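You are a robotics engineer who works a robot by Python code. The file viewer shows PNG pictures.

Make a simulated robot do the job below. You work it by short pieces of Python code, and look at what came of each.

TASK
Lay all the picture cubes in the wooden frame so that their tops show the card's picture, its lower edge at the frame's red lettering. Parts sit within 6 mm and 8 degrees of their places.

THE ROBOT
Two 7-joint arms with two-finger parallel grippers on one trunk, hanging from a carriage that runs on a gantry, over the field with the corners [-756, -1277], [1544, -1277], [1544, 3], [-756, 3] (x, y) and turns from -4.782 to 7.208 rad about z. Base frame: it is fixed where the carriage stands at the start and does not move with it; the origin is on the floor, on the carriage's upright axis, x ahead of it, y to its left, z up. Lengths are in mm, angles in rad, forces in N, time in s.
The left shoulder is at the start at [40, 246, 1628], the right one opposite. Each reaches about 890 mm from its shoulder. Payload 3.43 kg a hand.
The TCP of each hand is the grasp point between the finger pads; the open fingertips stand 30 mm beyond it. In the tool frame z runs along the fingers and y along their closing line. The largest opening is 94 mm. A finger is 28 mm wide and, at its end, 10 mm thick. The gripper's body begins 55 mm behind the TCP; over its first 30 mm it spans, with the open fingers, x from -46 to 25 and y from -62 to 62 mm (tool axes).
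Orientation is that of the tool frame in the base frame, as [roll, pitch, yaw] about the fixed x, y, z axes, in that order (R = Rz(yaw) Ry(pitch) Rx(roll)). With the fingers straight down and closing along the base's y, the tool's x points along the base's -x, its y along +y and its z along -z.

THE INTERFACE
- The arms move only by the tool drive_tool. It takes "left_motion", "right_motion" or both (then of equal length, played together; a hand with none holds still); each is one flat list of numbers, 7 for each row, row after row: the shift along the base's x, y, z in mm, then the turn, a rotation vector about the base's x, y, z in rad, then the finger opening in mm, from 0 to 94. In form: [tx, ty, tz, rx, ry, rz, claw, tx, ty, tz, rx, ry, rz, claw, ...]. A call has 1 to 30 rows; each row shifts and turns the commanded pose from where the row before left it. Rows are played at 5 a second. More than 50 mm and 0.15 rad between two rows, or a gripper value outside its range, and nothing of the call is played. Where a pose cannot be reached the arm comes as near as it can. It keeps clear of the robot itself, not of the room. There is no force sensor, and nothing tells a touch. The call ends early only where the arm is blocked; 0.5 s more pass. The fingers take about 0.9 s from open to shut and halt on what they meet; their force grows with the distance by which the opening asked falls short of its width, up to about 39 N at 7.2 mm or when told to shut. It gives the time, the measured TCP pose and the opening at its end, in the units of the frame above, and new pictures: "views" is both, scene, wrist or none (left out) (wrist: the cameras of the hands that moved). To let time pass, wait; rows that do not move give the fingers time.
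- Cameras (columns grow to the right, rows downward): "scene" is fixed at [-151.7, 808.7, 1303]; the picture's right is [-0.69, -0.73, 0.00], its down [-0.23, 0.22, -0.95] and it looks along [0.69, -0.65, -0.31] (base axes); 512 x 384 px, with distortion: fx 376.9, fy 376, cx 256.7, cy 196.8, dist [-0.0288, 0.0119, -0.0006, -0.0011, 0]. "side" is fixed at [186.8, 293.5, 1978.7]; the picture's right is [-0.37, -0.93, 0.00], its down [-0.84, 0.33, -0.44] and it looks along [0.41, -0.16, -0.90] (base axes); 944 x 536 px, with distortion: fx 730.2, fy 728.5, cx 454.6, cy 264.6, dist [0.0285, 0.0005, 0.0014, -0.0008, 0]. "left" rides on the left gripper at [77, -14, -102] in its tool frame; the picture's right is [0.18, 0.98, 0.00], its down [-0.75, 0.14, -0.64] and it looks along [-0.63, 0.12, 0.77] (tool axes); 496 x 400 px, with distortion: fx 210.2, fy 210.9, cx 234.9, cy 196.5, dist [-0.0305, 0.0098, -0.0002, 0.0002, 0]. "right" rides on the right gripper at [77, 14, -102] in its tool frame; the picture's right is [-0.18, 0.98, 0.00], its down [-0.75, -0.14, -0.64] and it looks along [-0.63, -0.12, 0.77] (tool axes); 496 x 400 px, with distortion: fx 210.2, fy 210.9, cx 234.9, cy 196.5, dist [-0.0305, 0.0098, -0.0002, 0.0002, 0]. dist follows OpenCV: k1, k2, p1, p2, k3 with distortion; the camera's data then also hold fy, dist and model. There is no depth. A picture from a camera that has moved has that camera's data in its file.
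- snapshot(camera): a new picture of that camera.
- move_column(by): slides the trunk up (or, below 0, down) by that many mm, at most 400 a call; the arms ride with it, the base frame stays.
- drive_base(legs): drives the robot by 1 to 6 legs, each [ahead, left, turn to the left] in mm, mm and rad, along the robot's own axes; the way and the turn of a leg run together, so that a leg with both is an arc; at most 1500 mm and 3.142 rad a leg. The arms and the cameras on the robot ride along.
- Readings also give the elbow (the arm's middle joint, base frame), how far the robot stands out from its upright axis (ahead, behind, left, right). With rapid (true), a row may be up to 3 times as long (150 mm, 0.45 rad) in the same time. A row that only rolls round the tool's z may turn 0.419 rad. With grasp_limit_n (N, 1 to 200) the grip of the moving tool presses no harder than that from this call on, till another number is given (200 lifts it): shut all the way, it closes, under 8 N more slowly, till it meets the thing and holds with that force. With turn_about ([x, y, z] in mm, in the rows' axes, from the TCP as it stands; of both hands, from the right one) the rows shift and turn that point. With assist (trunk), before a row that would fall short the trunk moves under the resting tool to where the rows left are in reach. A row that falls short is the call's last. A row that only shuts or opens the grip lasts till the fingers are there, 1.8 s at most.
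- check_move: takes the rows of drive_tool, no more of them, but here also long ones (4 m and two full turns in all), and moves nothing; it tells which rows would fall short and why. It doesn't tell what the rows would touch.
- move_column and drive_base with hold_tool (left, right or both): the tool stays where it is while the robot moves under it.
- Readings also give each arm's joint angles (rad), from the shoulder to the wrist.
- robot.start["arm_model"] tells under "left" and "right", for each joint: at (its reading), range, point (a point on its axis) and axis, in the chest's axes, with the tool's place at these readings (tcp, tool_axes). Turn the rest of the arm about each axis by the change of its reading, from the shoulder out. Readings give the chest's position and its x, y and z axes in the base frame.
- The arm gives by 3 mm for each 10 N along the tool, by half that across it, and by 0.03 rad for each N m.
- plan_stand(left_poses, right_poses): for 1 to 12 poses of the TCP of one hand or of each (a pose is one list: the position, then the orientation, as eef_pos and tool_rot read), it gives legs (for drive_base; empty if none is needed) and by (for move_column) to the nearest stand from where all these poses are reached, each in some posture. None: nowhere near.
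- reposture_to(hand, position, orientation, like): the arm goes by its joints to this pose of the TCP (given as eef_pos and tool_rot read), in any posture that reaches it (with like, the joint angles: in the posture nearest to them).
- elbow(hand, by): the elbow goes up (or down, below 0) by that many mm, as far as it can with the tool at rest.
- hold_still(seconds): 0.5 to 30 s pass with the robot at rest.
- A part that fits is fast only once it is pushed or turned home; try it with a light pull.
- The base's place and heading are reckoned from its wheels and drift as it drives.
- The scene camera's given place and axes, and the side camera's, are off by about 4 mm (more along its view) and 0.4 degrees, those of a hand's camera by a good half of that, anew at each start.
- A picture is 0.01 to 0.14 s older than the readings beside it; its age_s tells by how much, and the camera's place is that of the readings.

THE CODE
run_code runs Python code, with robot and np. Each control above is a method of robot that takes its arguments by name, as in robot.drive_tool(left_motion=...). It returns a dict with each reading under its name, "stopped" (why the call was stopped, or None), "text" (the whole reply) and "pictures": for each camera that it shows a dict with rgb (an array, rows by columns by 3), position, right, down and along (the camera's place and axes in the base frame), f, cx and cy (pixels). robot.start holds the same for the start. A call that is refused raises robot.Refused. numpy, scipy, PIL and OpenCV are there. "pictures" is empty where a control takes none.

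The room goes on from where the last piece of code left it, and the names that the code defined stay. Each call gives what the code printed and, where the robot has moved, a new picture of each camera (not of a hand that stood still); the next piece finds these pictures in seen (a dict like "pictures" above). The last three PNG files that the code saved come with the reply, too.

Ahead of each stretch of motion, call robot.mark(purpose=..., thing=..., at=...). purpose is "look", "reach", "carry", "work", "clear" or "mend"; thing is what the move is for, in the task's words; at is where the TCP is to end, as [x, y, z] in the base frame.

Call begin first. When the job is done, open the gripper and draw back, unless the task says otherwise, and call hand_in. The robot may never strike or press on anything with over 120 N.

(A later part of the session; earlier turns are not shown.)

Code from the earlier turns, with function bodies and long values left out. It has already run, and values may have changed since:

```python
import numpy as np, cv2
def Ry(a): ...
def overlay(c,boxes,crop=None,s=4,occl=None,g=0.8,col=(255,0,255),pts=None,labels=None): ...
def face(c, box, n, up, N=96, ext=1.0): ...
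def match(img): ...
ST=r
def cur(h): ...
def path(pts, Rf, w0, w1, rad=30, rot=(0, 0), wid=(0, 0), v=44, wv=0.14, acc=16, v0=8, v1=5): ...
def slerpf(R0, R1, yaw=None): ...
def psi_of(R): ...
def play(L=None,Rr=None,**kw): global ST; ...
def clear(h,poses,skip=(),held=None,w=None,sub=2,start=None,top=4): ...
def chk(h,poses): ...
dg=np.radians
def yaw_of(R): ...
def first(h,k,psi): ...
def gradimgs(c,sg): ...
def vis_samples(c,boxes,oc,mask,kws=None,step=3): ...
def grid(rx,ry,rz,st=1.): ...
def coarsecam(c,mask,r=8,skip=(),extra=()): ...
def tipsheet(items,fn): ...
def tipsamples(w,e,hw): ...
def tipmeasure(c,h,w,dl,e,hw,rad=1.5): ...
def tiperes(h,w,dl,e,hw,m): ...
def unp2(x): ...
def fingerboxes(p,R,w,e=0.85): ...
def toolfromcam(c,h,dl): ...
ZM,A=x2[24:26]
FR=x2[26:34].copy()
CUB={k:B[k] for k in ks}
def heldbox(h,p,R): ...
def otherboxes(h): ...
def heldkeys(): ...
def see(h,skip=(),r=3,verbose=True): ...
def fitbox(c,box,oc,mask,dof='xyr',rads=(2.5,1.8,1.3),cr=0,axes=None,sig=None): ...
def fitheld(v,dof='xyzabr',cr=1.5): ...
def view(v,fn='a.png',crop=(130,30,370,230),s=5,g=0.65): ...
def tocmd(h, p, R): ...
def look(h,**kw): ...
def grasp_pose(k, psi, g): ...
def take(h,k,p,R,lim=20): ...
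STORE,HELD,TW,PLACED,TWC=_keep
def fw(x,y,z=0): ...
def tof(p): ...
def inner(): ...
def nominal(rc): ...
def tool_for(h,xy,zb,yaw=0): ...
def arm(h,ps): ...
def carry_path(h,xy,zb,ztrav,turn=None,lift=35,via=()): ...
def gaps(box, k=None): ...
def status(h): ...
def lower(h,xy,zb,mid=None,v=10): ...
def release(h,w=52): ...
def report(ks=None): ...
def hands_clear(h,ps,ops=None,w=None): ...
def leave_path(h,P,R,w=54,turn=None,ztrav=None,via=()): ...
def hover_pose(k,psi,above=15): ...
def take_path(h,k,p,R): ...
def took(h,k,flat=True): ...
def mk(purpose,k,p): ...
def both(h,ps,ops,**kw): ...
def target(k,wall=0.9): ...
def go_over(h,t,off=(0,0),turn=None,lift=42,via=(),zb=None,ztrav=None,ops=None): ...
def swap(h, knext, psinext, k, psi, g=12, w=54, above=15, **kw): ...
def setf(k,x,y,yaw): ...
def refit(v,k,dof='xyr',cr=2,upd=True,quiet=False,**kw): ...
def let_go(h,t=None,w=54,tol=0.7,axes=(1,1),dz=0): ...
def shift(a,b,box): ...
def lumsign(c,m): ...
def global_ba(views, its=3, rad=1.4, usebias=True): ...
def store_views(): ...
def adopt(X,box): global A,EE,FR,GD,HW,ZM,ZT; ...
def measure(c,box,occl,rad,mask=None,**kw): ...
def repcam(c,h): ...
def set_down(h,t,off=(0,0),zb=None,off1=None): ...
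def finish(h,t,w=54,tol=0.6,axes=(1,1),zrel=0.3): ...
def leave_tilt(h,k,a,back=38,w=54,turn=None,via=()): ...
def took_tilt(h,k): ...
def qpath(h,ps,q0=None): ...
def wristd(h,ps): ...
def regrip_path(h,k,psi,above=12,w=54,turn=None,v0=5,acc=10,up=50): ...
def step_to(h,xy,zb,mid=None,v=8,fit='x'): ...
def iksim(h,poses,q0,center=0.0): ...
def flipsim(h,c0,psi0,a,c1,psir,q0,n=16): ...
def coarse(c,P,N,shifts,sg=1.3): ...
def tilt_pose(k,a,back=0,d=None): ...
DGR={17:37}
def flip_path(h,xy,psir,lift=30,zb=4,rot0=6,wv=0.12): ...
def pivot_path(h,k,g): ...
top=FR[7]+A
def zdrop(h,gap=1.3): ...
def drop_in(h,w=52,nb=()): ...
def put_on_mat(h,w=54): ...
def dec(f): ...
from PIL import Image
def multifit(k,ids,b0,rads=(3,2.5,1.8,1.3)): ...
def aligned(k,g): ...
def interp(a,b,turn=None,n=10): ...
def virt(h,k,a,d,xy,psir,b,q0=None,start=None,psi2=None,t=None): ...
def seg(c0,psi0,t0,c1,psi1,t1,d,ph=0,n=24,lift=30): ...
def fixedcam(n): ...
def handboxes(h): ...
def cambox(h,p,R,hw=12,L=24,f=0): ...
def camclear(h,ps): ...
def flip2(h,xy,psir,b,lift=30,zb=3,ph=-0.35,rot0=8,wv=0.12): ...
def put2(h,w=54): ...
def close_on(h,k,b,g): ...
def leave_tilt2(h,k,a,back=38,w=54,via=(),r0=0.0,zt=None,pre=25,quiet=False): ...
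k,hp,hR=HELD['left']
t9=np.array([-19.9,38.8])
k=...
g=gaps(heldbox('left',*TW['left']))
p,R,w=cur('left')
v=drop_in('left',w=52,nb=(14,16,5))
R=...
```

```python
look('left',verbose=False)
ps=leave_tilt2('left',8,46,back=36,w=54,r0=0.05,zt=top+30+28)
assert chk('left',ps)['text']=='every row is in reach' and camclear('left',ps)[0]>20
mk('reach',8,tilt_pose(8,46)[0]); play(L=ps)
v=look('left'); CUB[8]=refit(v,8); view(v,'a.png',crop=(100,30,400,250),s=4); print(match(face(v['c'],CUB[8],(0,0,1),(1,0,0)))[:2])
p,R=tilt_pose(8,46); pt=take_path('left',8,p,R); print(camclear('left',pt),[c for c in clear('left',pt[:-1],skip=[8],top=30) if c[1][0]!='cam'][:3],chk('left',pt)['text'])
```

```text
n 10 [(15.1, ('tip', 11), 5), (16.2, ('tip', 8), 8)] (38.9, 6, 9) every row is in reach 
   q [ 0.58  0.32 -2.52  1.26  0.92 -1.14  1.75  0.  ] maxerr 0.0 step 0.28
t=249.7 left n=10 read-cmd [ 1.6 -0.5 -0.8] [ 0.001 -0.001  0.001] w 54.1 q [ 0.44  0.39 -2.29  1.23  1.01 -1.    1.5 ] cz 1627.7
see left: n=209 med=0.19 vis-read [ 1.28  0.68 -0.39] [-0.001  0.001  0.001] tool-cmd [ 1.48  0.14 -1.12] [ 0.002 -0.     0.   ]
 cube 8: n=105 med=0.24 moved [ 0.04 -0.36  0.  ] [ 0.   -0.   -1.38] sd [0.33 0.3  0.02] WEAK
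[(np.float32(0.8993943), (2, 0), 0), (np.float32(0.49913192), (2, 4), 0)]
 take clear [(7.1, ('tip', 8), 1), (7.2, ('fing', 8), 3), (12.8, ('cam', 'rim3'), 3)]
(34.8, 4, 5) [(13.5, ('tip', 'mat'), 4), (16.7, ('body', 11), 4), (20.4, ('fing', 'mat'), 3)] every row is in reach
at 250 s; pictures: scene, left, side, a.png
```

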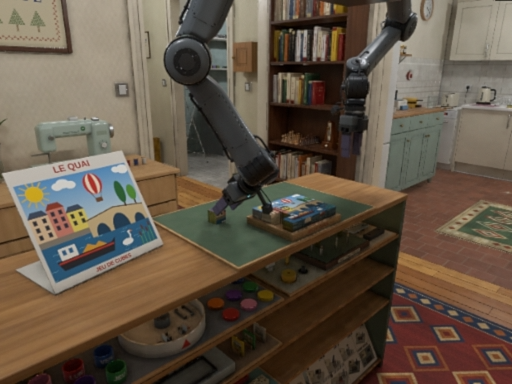

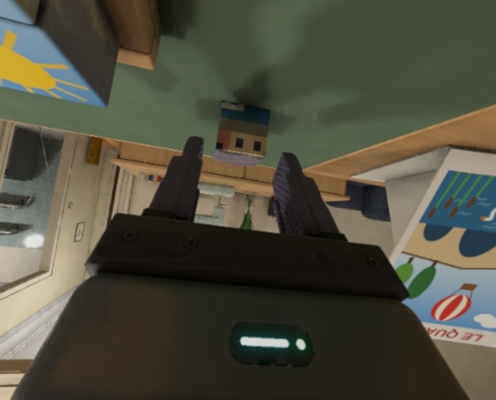

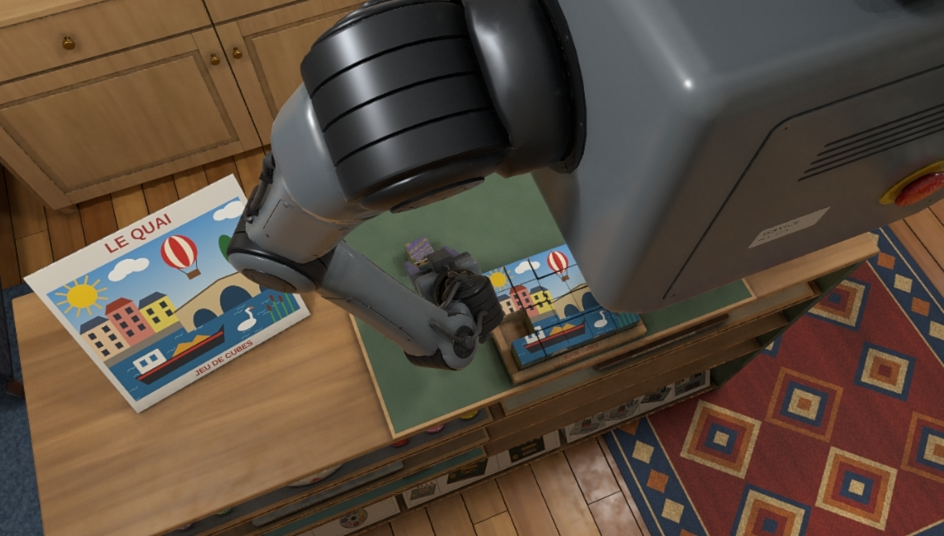

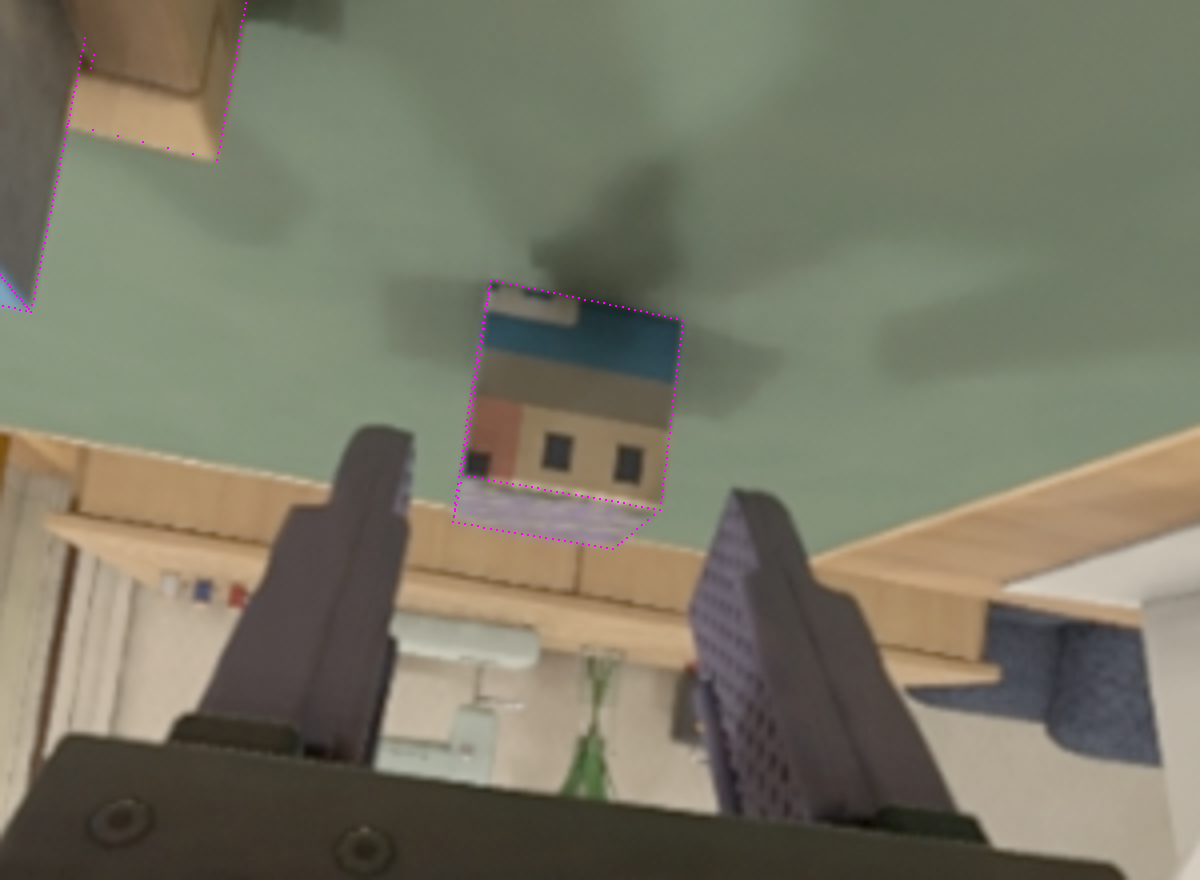

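```python
mk('reach',8,p); play(L=pt,grasp_limit_n=20)
assert 37.5<ST['left_width']<41
v=took_tilt('left',8); view(v,'a.png',crop=(100,30,400,250),s=4)
for xy,psir,ph in [((570,210),-80,0),((570,210),-90,0),((600,210),-95,0),((600,210),-95,-.15),((630,210),-105,0),((545,210),-80,.1)]: flip2('left',xy,psir,41,ph=ph,lift=36)
```

```text
t=252.1 left n=6 read-cmd [1.5 1.8 1. ] [-0.005 -0.002 -0.003] w 39.2 q [ 0.39  0.38 -2.15  1.1   0.87 -0.84  1.55] cz 1627.9
see left: n=73 med=0.09 vis-read [ 0.76  0.73 -0.3 ] [-0.  0.  0.] tool-cmd [ 1.96  0.94 -0.47] [-0.003 -0.001 -0.004]
 cube was at [ 0.85 -0.57 34.08] squared by [ 0.35  0.   -0.02]
 flip (570, 210) -80 n 22 rest 3.0 [(17.4, ('tip', 'mat'), 21), (23.0, ('body', 11), 0), (24.9, ('fing', 'mat'), 21), (29.9, ('body', 4), 0)] cam (38.0, 4, 0) every row is in reach 
  q [ 0.59 -0.02 -2.21  0.85 -1.33 -0.59  1.56  0.  ] step 0.18 minq4 0.85 (99,)
 flip (570, 210) -90 n 23 rest 3.0 [(17.4, ('tip', 'mat'), 22), (23.0, ('body', 11), 0), (24.9, ('fing', 'mat'), 22), (29.9, ('body', 4), 0)] cam (38.1, 4, 0) every row is in reach 
  q [ 0.58 -0.04 -2.3   0.9  -1.32 -0.66  1.53  0.  ] step 0.17 minq4 0.9 (99,)
 flip (600, 210) -95 n 23 rest 3.0 [(17.4, ('tip', 'mat'), 22), (23.3, ('body', 11), 0), (24.9, ('fing', 'mat'), 22), (30.2, ('body', 4), 0)] cam (38.6, 4, 0) every row is in reach 
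  q [ 0.62 -0.06 -2.34  0.88 -1.3  -0.65  1.45  0.  ] step 0.17 minq4 0.88 (99,)
 flip (600, 210) -95 n 25 rest 3.0 [(17.4, ('tip', 'mat'), 24), (22.9, ('body', 11), 0), (24.9, ('fing', 'mat'), 24), (29.7, ('body', 4), 0)] cam (38.3, 4, 0) every row is in reach 
  q [ 0.67 -0.14 -2.55  0.91 -1.25 -0.47  1.56  0.  ] step 0.14 minq4 0.91 (99,)
 flip (630, 210) -105 n 24 rest 3.0 [(17.4, ('tip', 'mat'), 23), (23.4, ('body', 11), 0), (24.9, ('fing', 'mat'), 23), (30.3, ('body', 4), 0)] cam (39.1, 4, 0) every row is in reach 
  q [ 0.65 -0.08 -2.43  0.91 -1.25 -0.69  1.35  0.  ] step 0.16 minq4 0.91 (99,)
 flip (545, 210) -80 n 22 rest 3.0 [(17.4, ('tip', 'mat'), 21), (23.3, ('body', 11), 0), (24.9, ('fing', 'mat'), 21), (30.2, ('body', 4), 0)] cam (37.9, 4, 0) every row is in reach 
  q [ 0.53  0.02 -2.11  0.88 -1.36 -0.72  1.56  0.  ] step 0.22 minq4 0.88 (99,)
at 252 s; pictures: scene, left, side, a.png
```

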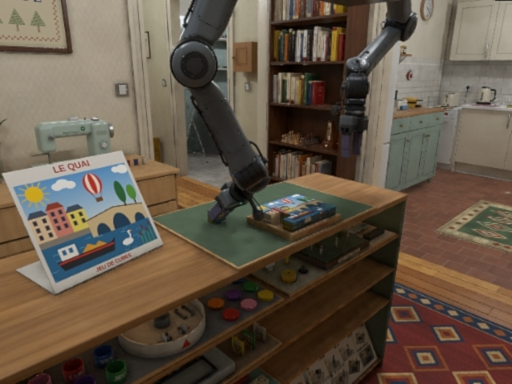

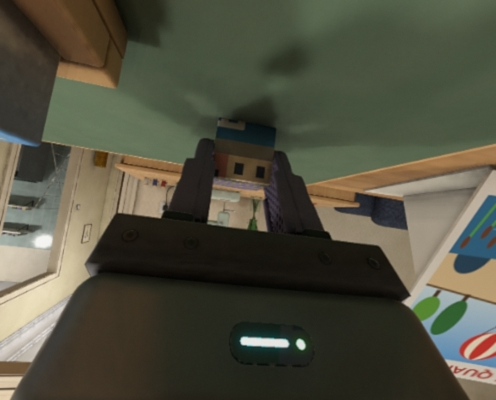

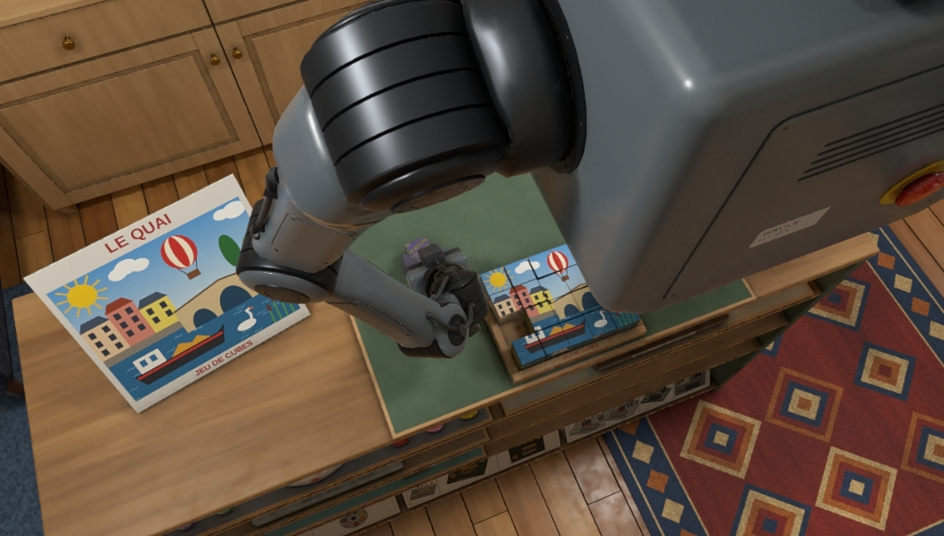

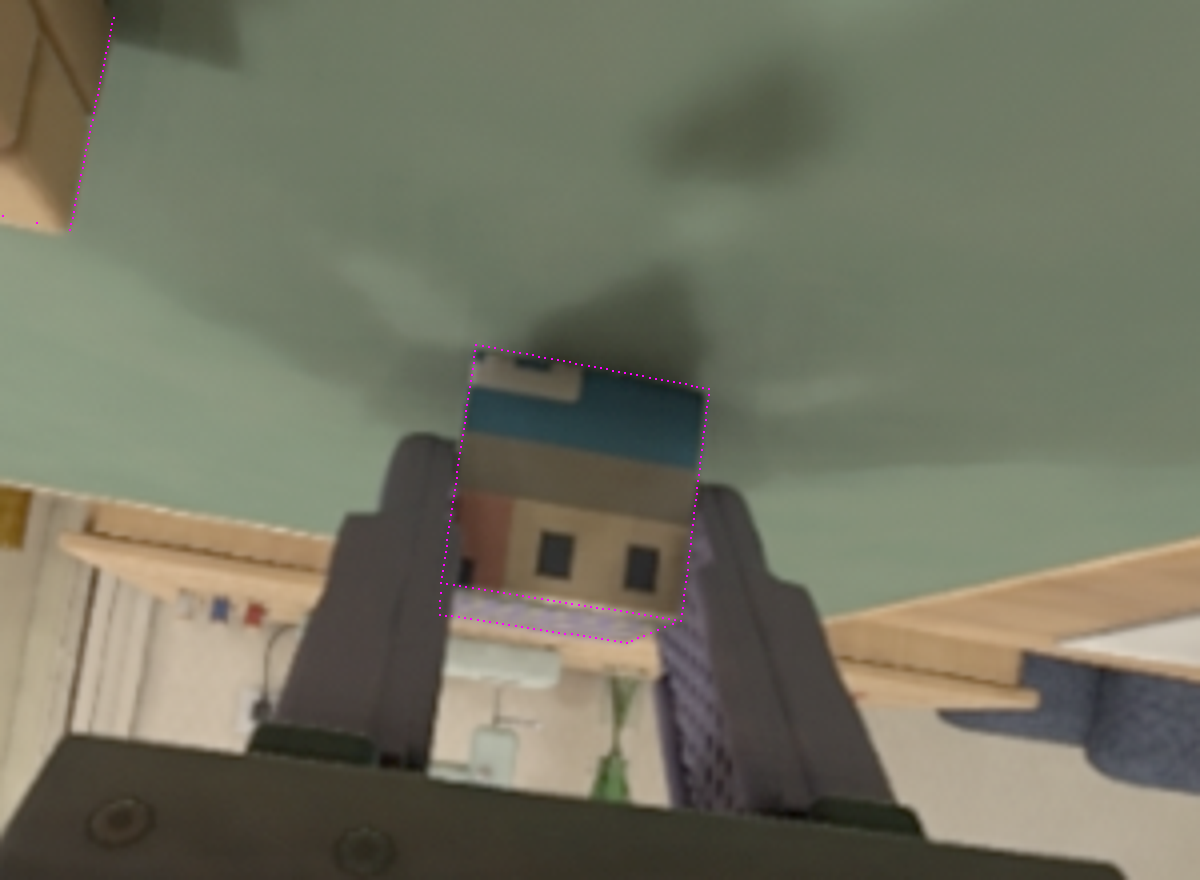

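```python
ps=flip2('left',(595,205),-93,41,ph=0,lift=36)
mk('work',8,ps[-1][0]); play(L=ps)
v=look('left'); H0=HELD['left']; fitheld(v,'xzb',cr=1.5)
b=heldbox('left',*TW['left']); low=b[0][2]-np.abs(b[1][2]).sum()*A/2-ZM; print('low',low,b[1][:,2].round(3))
view(v,'a.png',crop=(100,30,400,250),s=4)
if -0.5<low<6 and np.linalg.norm(HELD['left'][1]-H0[1])<2.5:
    v=put2('left'); view(v,'b.png',crop=(100,30,400,250),s=4)
    print(match(face(v['c'],CUB[8],(0,0,1),(1,0,0)))[:2], np.degrees(yaw_of(CUB[8][1])))
    ps=pivot_path('left',8,8.3)
```

```text
flip (595, 205) -93 n 23 rest 3.0 [(17.4, ('tip', 'mat'), 22), (23.2, ('body', 11), 0), (24.9, ('fing', 'mat'), 22), (30.1, ('body', 4), 0)] cam (38.4, 4, 0) every row is in reach 
  q [ 0.61 -0.07 -2.32  0.86 -1.31 -0.65  1.46  0.  ] step 0.17 minq4 0.86 (99,)
t=257.1 left n=23 read-cmd [ 1.4  1.4 -0. ] [-0.005  0.004 -0.002] w 39.2 q [ 0.59 -0.05 -2.27  0.85 -1.3  -0.69  1.42] cz 1628.2
see left: n=4 med=0.11 vis-read [ 0.16 -0.1  -0.05] [-0. -0.  0.] tool-cmd [ 0.07  0.81 -2.22] [-0.007  0.004 -0.003]
 held 8: n=106 med=0.06 at [-0.12  0.   35.  ] was [ 0.85  0.   34.08] skew [-0.   -0.23  0.  ] sd [0.172 0.286 0.004]
low -0.39992625205889 [0.003 0.062 0.998]
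t=257.7 left n=2 read-cmd [ 0.6  0.3 -0.8] [-0.003 -0.002 -0.   ] w 54.2 q [ 0.59 -0.05 -2.27  0.85 -1.31 -0.7   1.43] cz 1628.1
see left: n=5 med=0.07 vis-read [-0.09  0.62 -0.26] [ 0. -0. -0.] tool-cmd [ 0.43  0.67 -1.32] [-0.001 -0.    -0.002]
 cube 8: n=118 med=0.13 moved [0.53 0.09 0.  ] [ 0.   0.  -1.1] sd [0.1  0.07 0.01] 
[(np.float32(0.94404536), (2, 0), 0), (np.float32(0.359685), (2, 1), 0)] -94.37566976019029
 pivot n 9 [(6.6, ('tip', 8), 1), (6.8, ('fing', 8), 0), (18.4, ('tip', 'mat'), 0)] every row is in reach
at 258 s; pictures: scene, left, side, a.png, b.png
```

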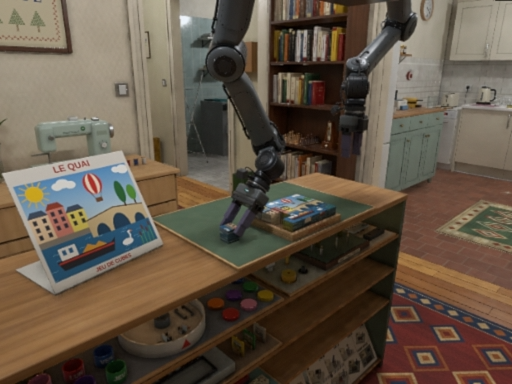

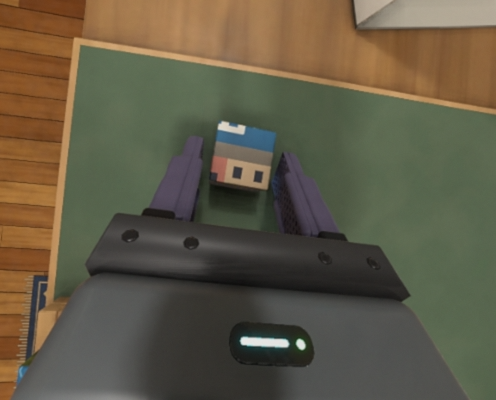

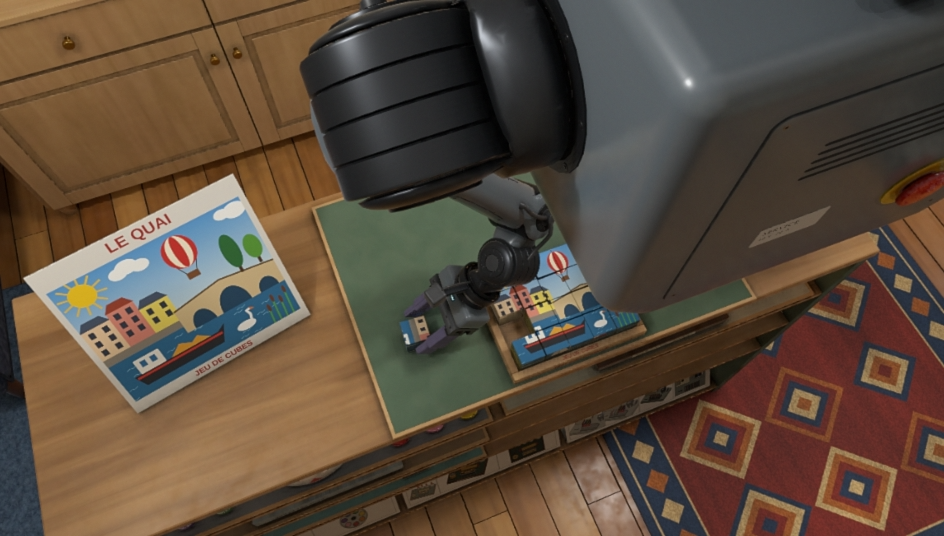

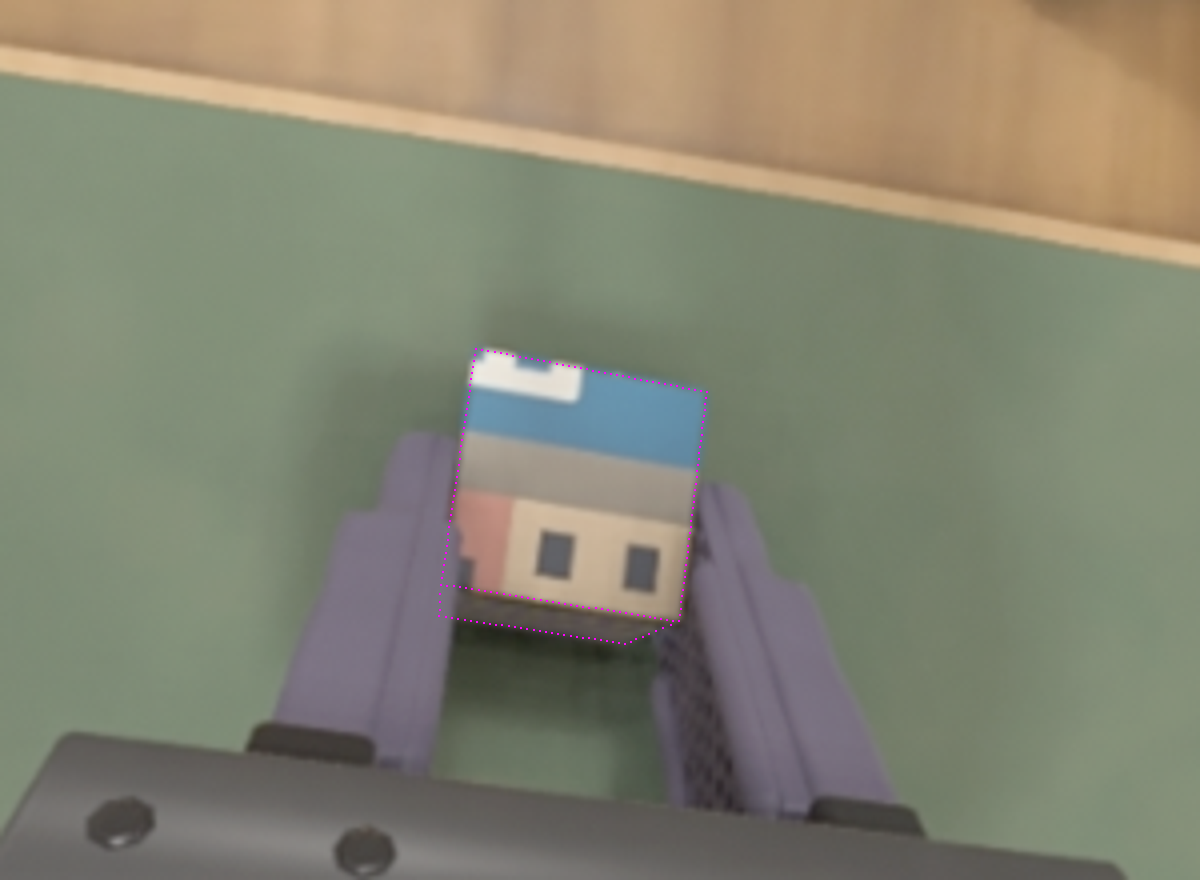

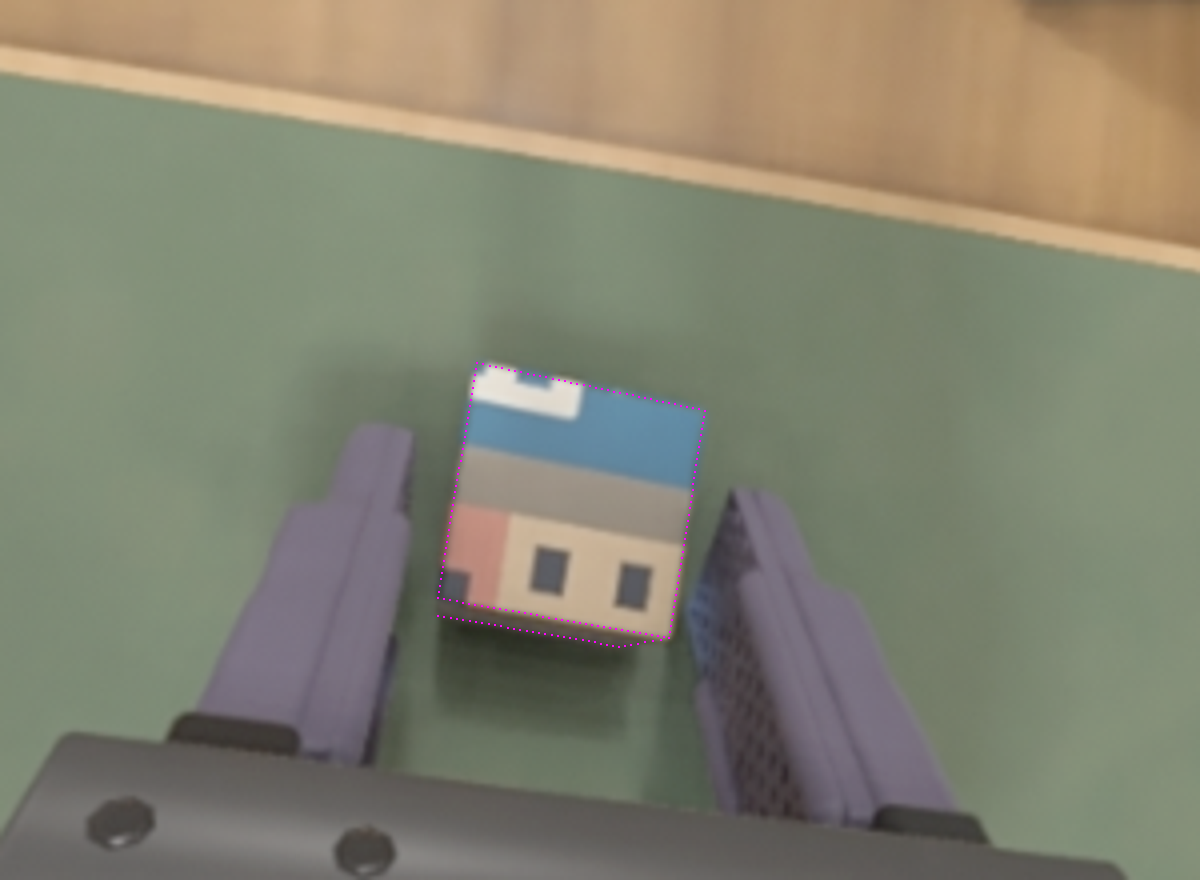

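```python
mk('reach',8,ps[-1][0]); play(L=ps)
v=look('left',skip=[8]); b=refit(v,8,'xyzr',cr=1.5,upd=False); p,R=TW['left']; rel=R.T@(b[0]-p); print('in tool',rel.round(2),'g',A/2+30-rel[2])
assert abs(rel[0])<4 and abs(rel[1])<4 and 4<A/2+30-rel[2]<12
v=close_on('left',8,b,7.5)
t8=np.array([-19.7,81.0])
v=go_over('left',t8,off=(0,2),turn=-psi_of(cur('left')[1]),zb=top+5)
fitheld(v,'xz',cr=1)
for k in (6,5,9,4): refit(v,k,cr=0,rads=(1.5,1.2),quiet=True)
report([6,9,4]); status('left'); view(v,'a.png',crop=(100,30,400,250),s=4)
```

```text
t=259.8 left n=9 read-cmd [ 1.1 -0.2 -1. ] [-0.002  0.002  0.001] w 54.2 q [ 0.74  0.64 -2.18  1.56 -0.38 -0.62  0.66] cz 1627.3
see left: n=0 med=nan vis-read [ 0. -0.  0.] [0. 0. 0.] tool-cmd [ 0.12 -0.26 -0.68] [-0.001  0.002  0.002]
 cube 8: n=154 med=0.20 moved [-0.31 -0.48  0.46] [0.   0.   0.55] sd [0.12 0.26 0.45 0.01] 
in tool [ 0.45  0.12 41.59] g 8.124326174678636
t=261.2 left n=1 read-cmd [ 1.  -0.4 -1. ] [-0.003  0.     0.001] w 39.2 q [ 0.74  0.64 -2.18  1.56 -0.38 -0.62  0.66] cz 1627.3
see left: n=0 med=nan vis-read [ 0. -0.  0.] [0. 0. 0.] tool-cmd [ 0.04 -0.52 -0.64] [-0.001  0.002  0.002]
 cube was at [ 0.73  0.16 42.1 ] skew [-0.18  0.03 -0.35]
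 held 8: n=103 med=0.23 at [ 0.44 -0.   42.1 ] was [ 0.73  0.   42.1 ] skew [-0.    0.03 -0.  ] sd [0.112]
 held 8: n=104 med=0.19 at [ 0.92 -0.   41.39] was [ 0.44 -0.   42.1 ] skew [ 0.    0.03 -0.  ] sd [0.282 0.449]
 carry n 16 turn 94 clear [(6.3, ('held', 6), 15), (6.6, ('held', 4), 15), (7.7, ('held', 9), 15), (7.8, ('held', 3), 15)] every row is in reach
 hands (99,)
t=264.9 left n=16 read-cmd [-0.5  0.8  0.1] [-0.004 -0.003 -0.   ] w 39.2 q [ 0.29  0.53 -1.57  1.7  -0.66 -1.09  2.17] cz 1627.6
see left: n=803 med=0.28 vis-read [-0.34  1.22 -1.58] [ 0.    -0.    -0.001] tool-cmd [ 0.38  1.34 -0.38] [-0.003 -0.002 -0.001]
 held 8: n=86 med=0.55 at [ 2.83 -0.   41.39] was [ 0.92 -0.   41.39] skew [ 0.    0.03 -0.  ] sd [0.163]
 held in frame [-21.24  84.82] bottom-floor 44.69 tips-tops 36.31 rot [-0.05 -0.06 -0.19] gaps far/near/left/right [ 4.7  1.3 -1.2  6.4]
 held 8: n=99 med=0.29 at [ 1.78 -0.   44.3 ] was [ 2.83 -0.   41.39] skew [-0.    0.03 -0.  ] sd [0.305 0.573]
 cube 6: n=118 med=0.12 moved [-0.09 -0.16  0.  ] [0.   0.   0.13] sd [0.07 0.08 0.01] 
 cube 5: n=92 med=0.09 moved [0.02 0.01 0.  ] [ 0.    0.   -0.05] sd [0.06 0.09 0.01] 
 cube 9: n=59 med=0.07 moved [0.03 0.01 0.  ] [ 0.    0.   -0.03] sd [0.1  0.11 0.01] 
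  6 (3, 0) [-62.13  80.25] off nominal [-0.4 -2.1] yaw 0.18 gaps [45.6  0.9  3.4  2. ]
  9 (2, 1) [-20.26  38.88] off nominal [ 0.3 -2.3] yaw -0.15 gaps [ 1.1  2.2 44.7  0.3]
  4 (1, 0) [23.25 81.6 ] off nominal [ 2.7 -0.7] yaw 0.70 gaps [-0.2 45.6  1.8  2. ]
 held in frame [-20.18  84.82] bottom-floor 41.78 tips-tops 36.31 rot [-0.05 -0.06 -0.19] gaps far/near/left/right [ 3.7  2.4 -1.2  6.4]
at 265 s; pictures: scene, left, side, a.png
```

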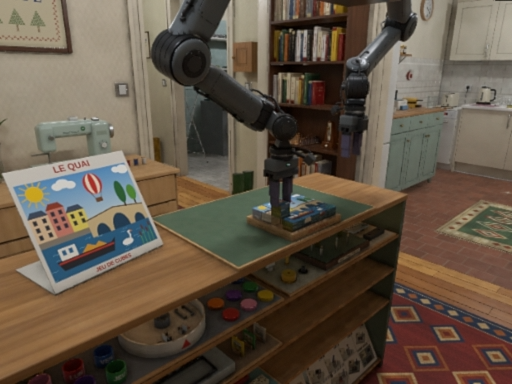

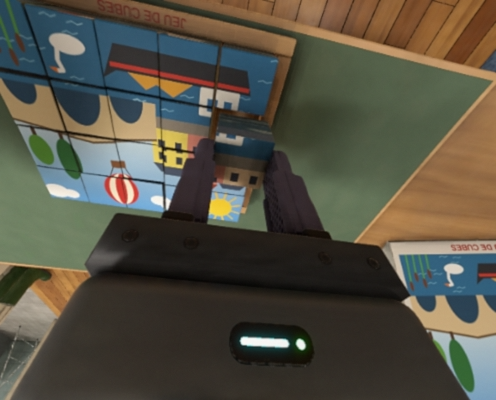

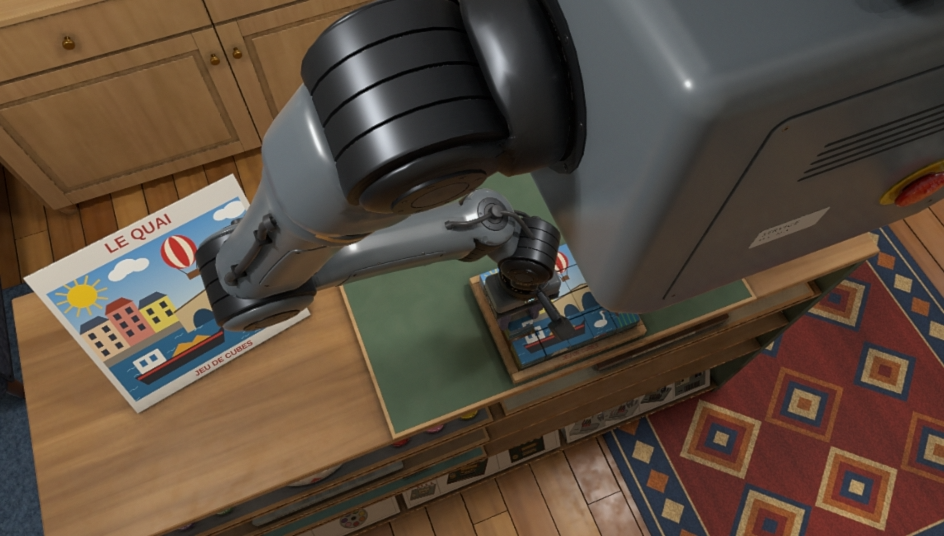

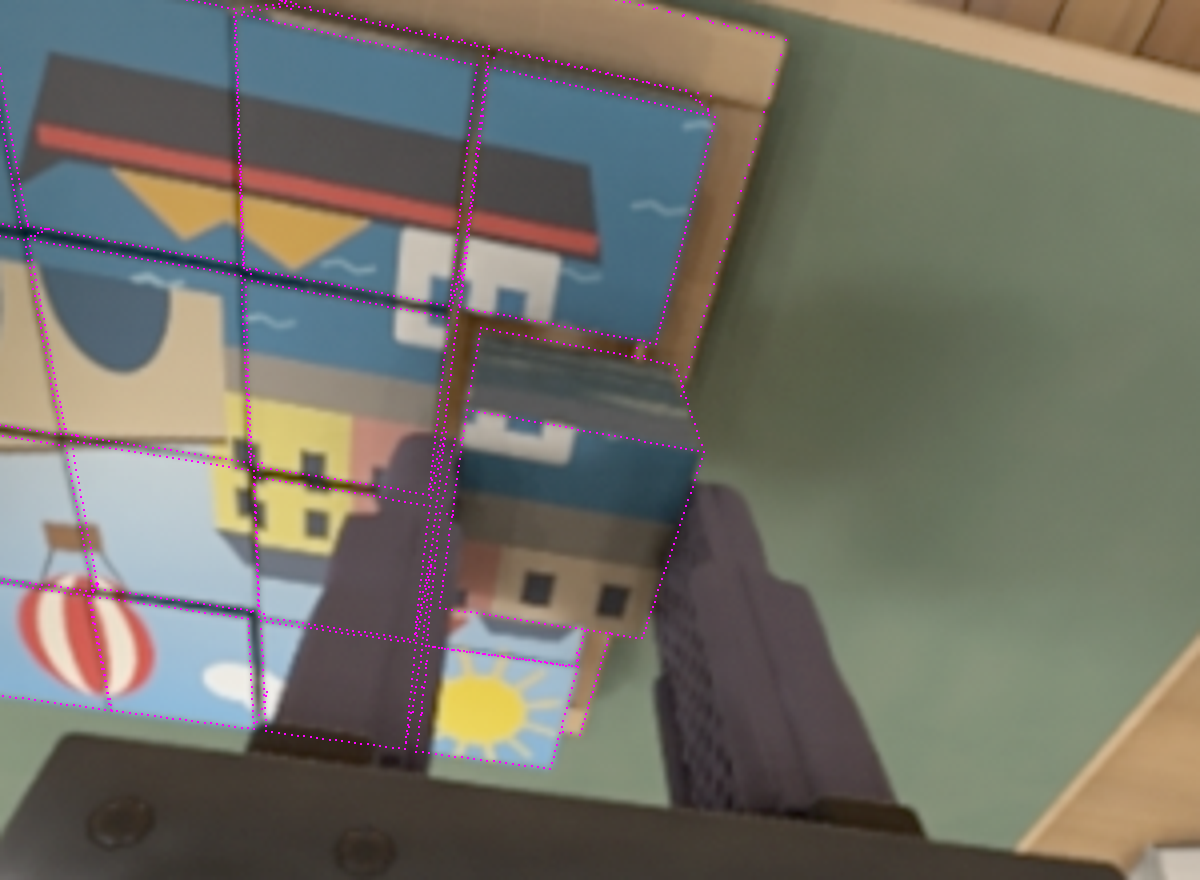

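```python
i0=[i for i,s in enumerate(STORE) if s['held'] and s['held'][0]==8 and abs(s['held'][2][2,2])>.9]
print(i0)
va,vb=STORE[i0[0]],STORE[i0[-1]]
for _ in range(2): fitheld(vb,'xzb',cr=1)
W=Image.new('RGB',(1400,900))
for j,s in enumerate((va,vb)):
    k,hp,hR=s['held']; bx=(s['p']+s['R']@hp,s['R']@hR,np.ones(3)*A/2)
    W.paste(overlay(s['c'],[bx],(207,108,277,198),10,[bx],g=0.55),(700*j,0))
W.save('a.png'); status('left'); print(ST['left_width'])
```

```text
[146, 147]
 held 8: n=104 med=0.20 at [ 0.95 -0.   45.54] was [ 1.78 -0.   44.3 ] skew [-0.   -0.59 -0.  ] sd [0.249 0.438 0.005]
 held 8: n=106 med=0.21 at [ 0.76 -0.   45.84] was [ 0.95 -0.   45.54] skew [-0.  -0.7 -0. ] sd [0.253 0.434 0.006]
 held in frame [-19.16  84.81] bottom-floor 40.23 tips-tops 36.31 rot [-0.05 -0.79 -0.19] gaps far/near/left/right [ 2.4  3.1 -1.2  6.4]
39.2
at 265 s; pictures: a.png
```

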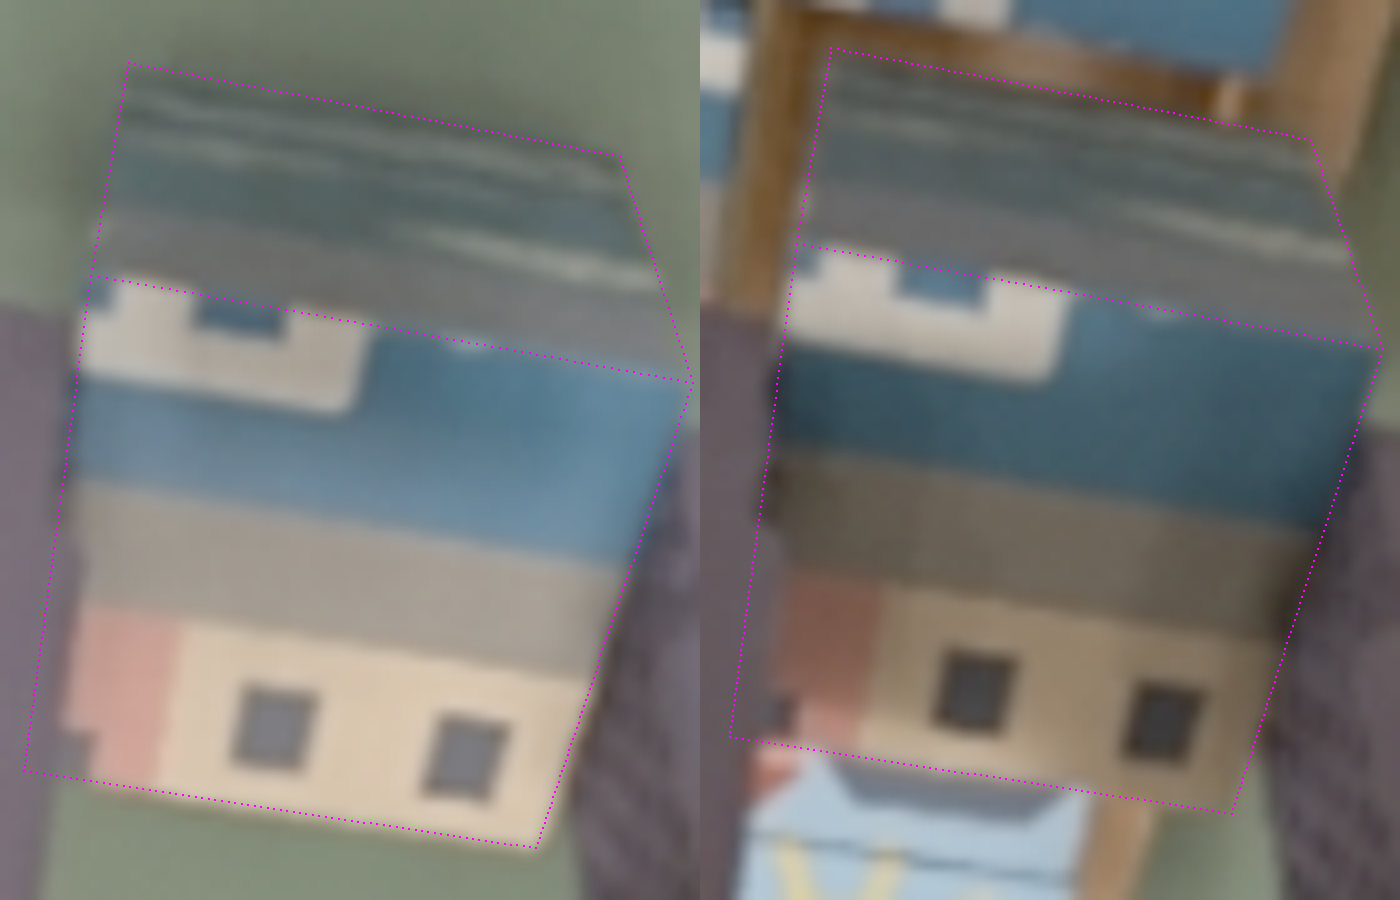

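```python
k,hp,hR=HELD['left']; HELD['left']=(k,np.array([0.85,0,45.6]),Ry(dg(0.3))@hR)
z=zdrop('left',2.4); print(z-FR[7])
v=step_to('left',(-19.9,80.7),z,mid=[((-19.6,81.8),top-0.5),((-19.9,81.0),top-9)],v=8,fit='xz')
view(v,'a.png',crop=(100,30,400,250),s=4)
```

```text
6.518041524428668
t=266.5 left n=6 read-cmd [ 1.2 -0.7 -0.9] [ 0.003 -0.004  0.004] w 39.2 q [ 0.31  0.46 -1.63  1.56 -0.56 -1.01  2.13] cz 1627.5
see left: n=843 med=0.28 vis-read [-0.74  0.59  0.08] [-0.001 -0.     0.   ] tool-cmd [ 1.09 -0.12 -1.1 ] [ 0.001 -0.005  0.003]
 held 8: n=74 med=0.17 at [ 1.35 -0.   45.15] was [ 0.85  0.   45.6 ] skew [ 0.  -0.4 -0. ] sd [0.305 0.536]
 held in frame [-19.57  79.4 ] bottom-floor 6.25 tips-tops 1.50 rot [ 0.21 -0.15  0.24] gaps far/near/left/right [3.  2.9 4.1 0.9]
at 266 s; pictures: scene, left, side, a.png
```

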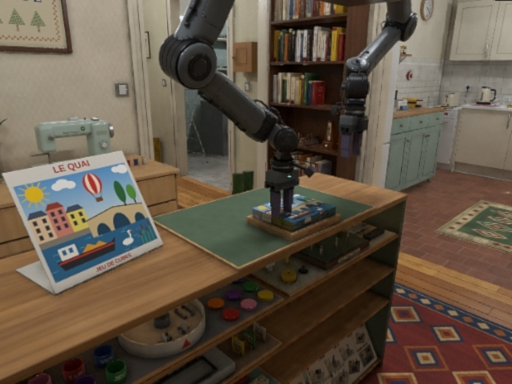

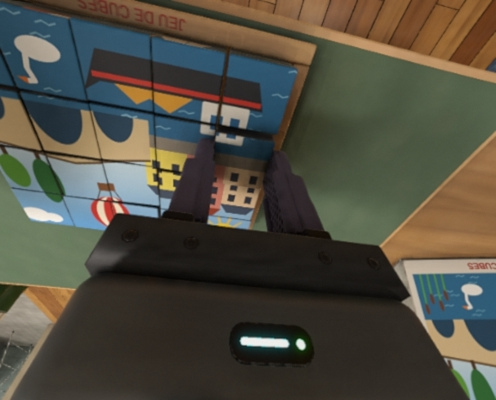

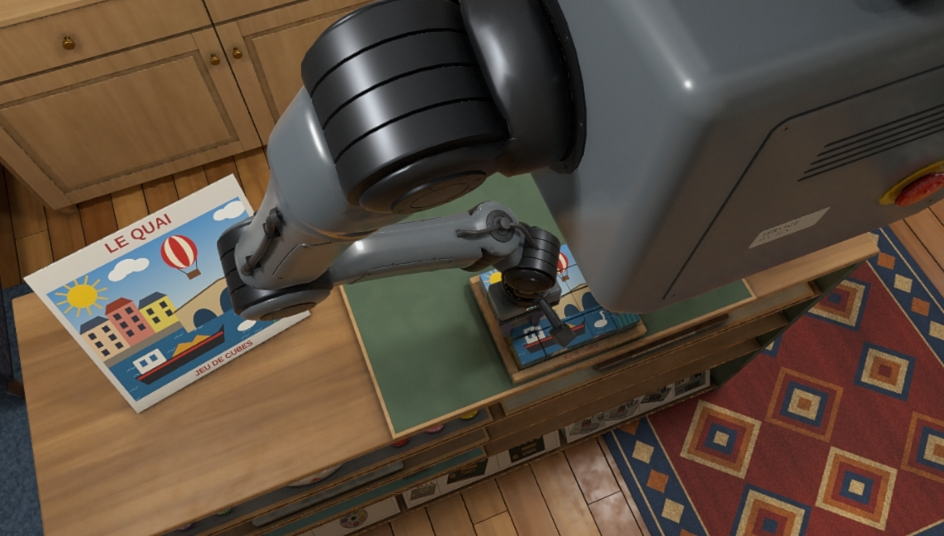

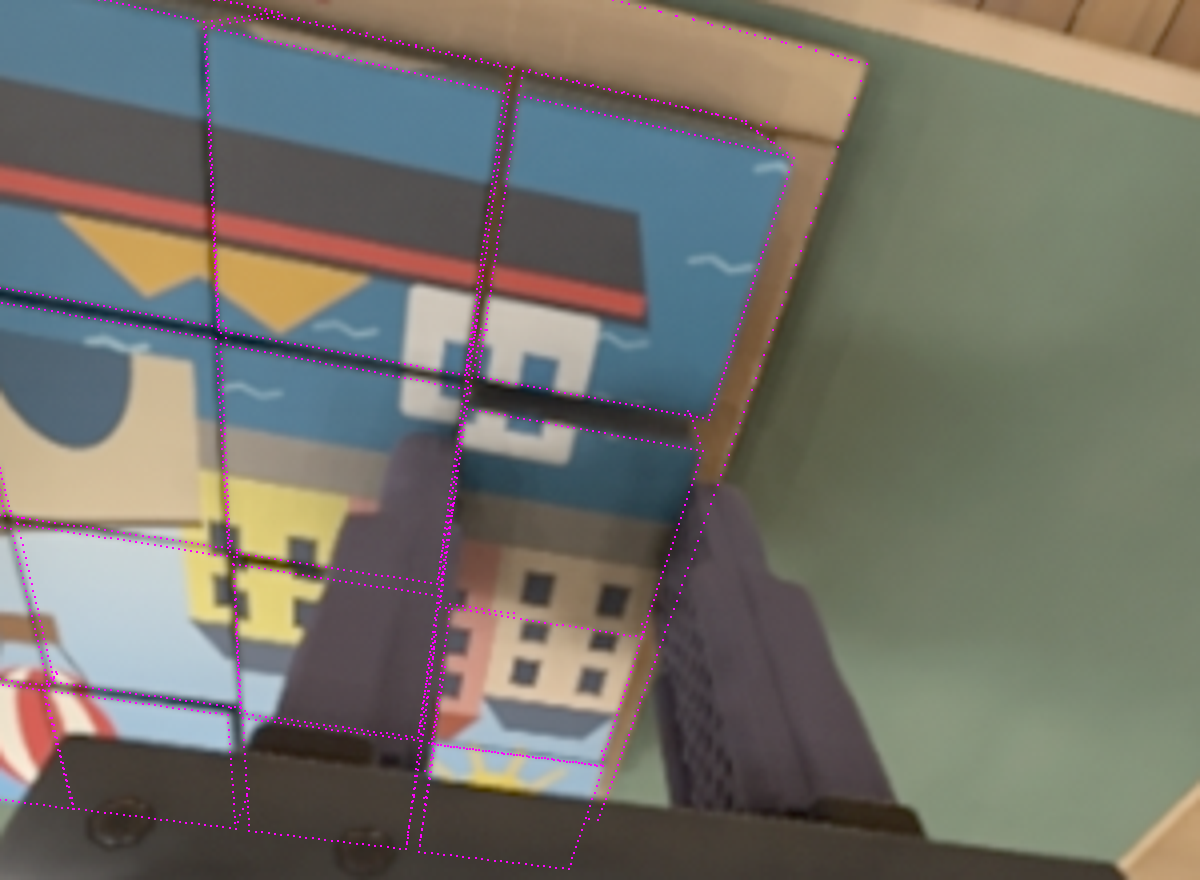

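```python
v=drop_in('left',w=54,nb=(9,6))
view(v,'a.png',crop=(100,30,400,250),s=4)
h='left'; p0,R0,w0=cur(h); PK=np.array([555,115,1090.])
pl=path([p0,p0+[0,0,50],PK],slerpf(R0,R0),w0,w0,rad=[(35,60)])
print(len(pl),clear(h,pl[1:],start=pl[0],top=2),chk(h,pl)['text'],hands_clear(h,pl))
f=tof(CUB[8][0])[:2]; assert np.abs(f-[-20,80]).max()<3 and chk(h,pl)['text']=='every row is in reach'
robot.mark(purpose='clear',thing='wooden frame with the picture cubes',at=[555.,115.,1090.]); play(L=pl)
vF=look('left'); view(vF,'b.png',crop=(0,0,300,230),s=4)
```

```text
t=267.0 left n=1 read-cmd [ 1.2 -0.7 -0.9] [ 0.003 -0.004  0.004] w 54.2 q [ 0.31  0.46 -1.63  1.56 -0.56 -1.01  2.13] cz 1627.5
see left: n=867 med=0.29 vis-read [-0.81  0.59  0.08] [-0.001  0.     0.   ] tool-cmd [ 1.14 -0.15 -1.08] [ 0.001 -0.005  0.003]
 cube 8: n=116 med=0.24 moved [0.31 0.07 0.  ] [ 0.    0.   -0.07] sd [0.12 0.14 0.01] 
 cube 9: n=58 med=0.11 moved [-0.09  0.05  0.  ] [0.   0.   0.37] sd [0.09 0.11 0.01] 
 cube 6: n=141 med=0.14 moved [ 0.04 -0.03  0.  ] [ 0.    0.   -0.21] sd [0.07 0.06 0.  ] 
  8 (2, 0) [-19.25  79.47] off nominal [ 1.3 -2.8] yaw 0.18 gaps [2.8 3.3 4.1 1. ]
  9 (2, 1) [-20.34  38.93] off nominal [ 0.2 -2.2] yaw 0.22 gaps [1.1 2.1 1.  0.3]
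  6 (3, 0) [-62.09  80.22] off nominal [-0.4 -2.1] yaw -0.03 gaps [3.3 1.  3.4 2. ]
7 [(29.0, ('tip', 9), 0), (29.6, ('tip', 8), 0)] every row is in reach (99,)
t=268.9 left n=7 read-cmd [ 1.5  1.4 -1.1] [ 0.001 -0.006  0.004] w 54.2 q [ 0.22  0.67 -1.23  2.1  -1.47 -1.14  2.74] cz 1627.3
see left: n=801 med=0.29 vis-read [-1.48  1.5   0.33] [0.001 0.001 0.001] tool-cmd [1.05 1.44 0.03] [ 0.001 -0.005  0.004]
at 269 s; pictures: scene, left, side, a.png, b.png
```

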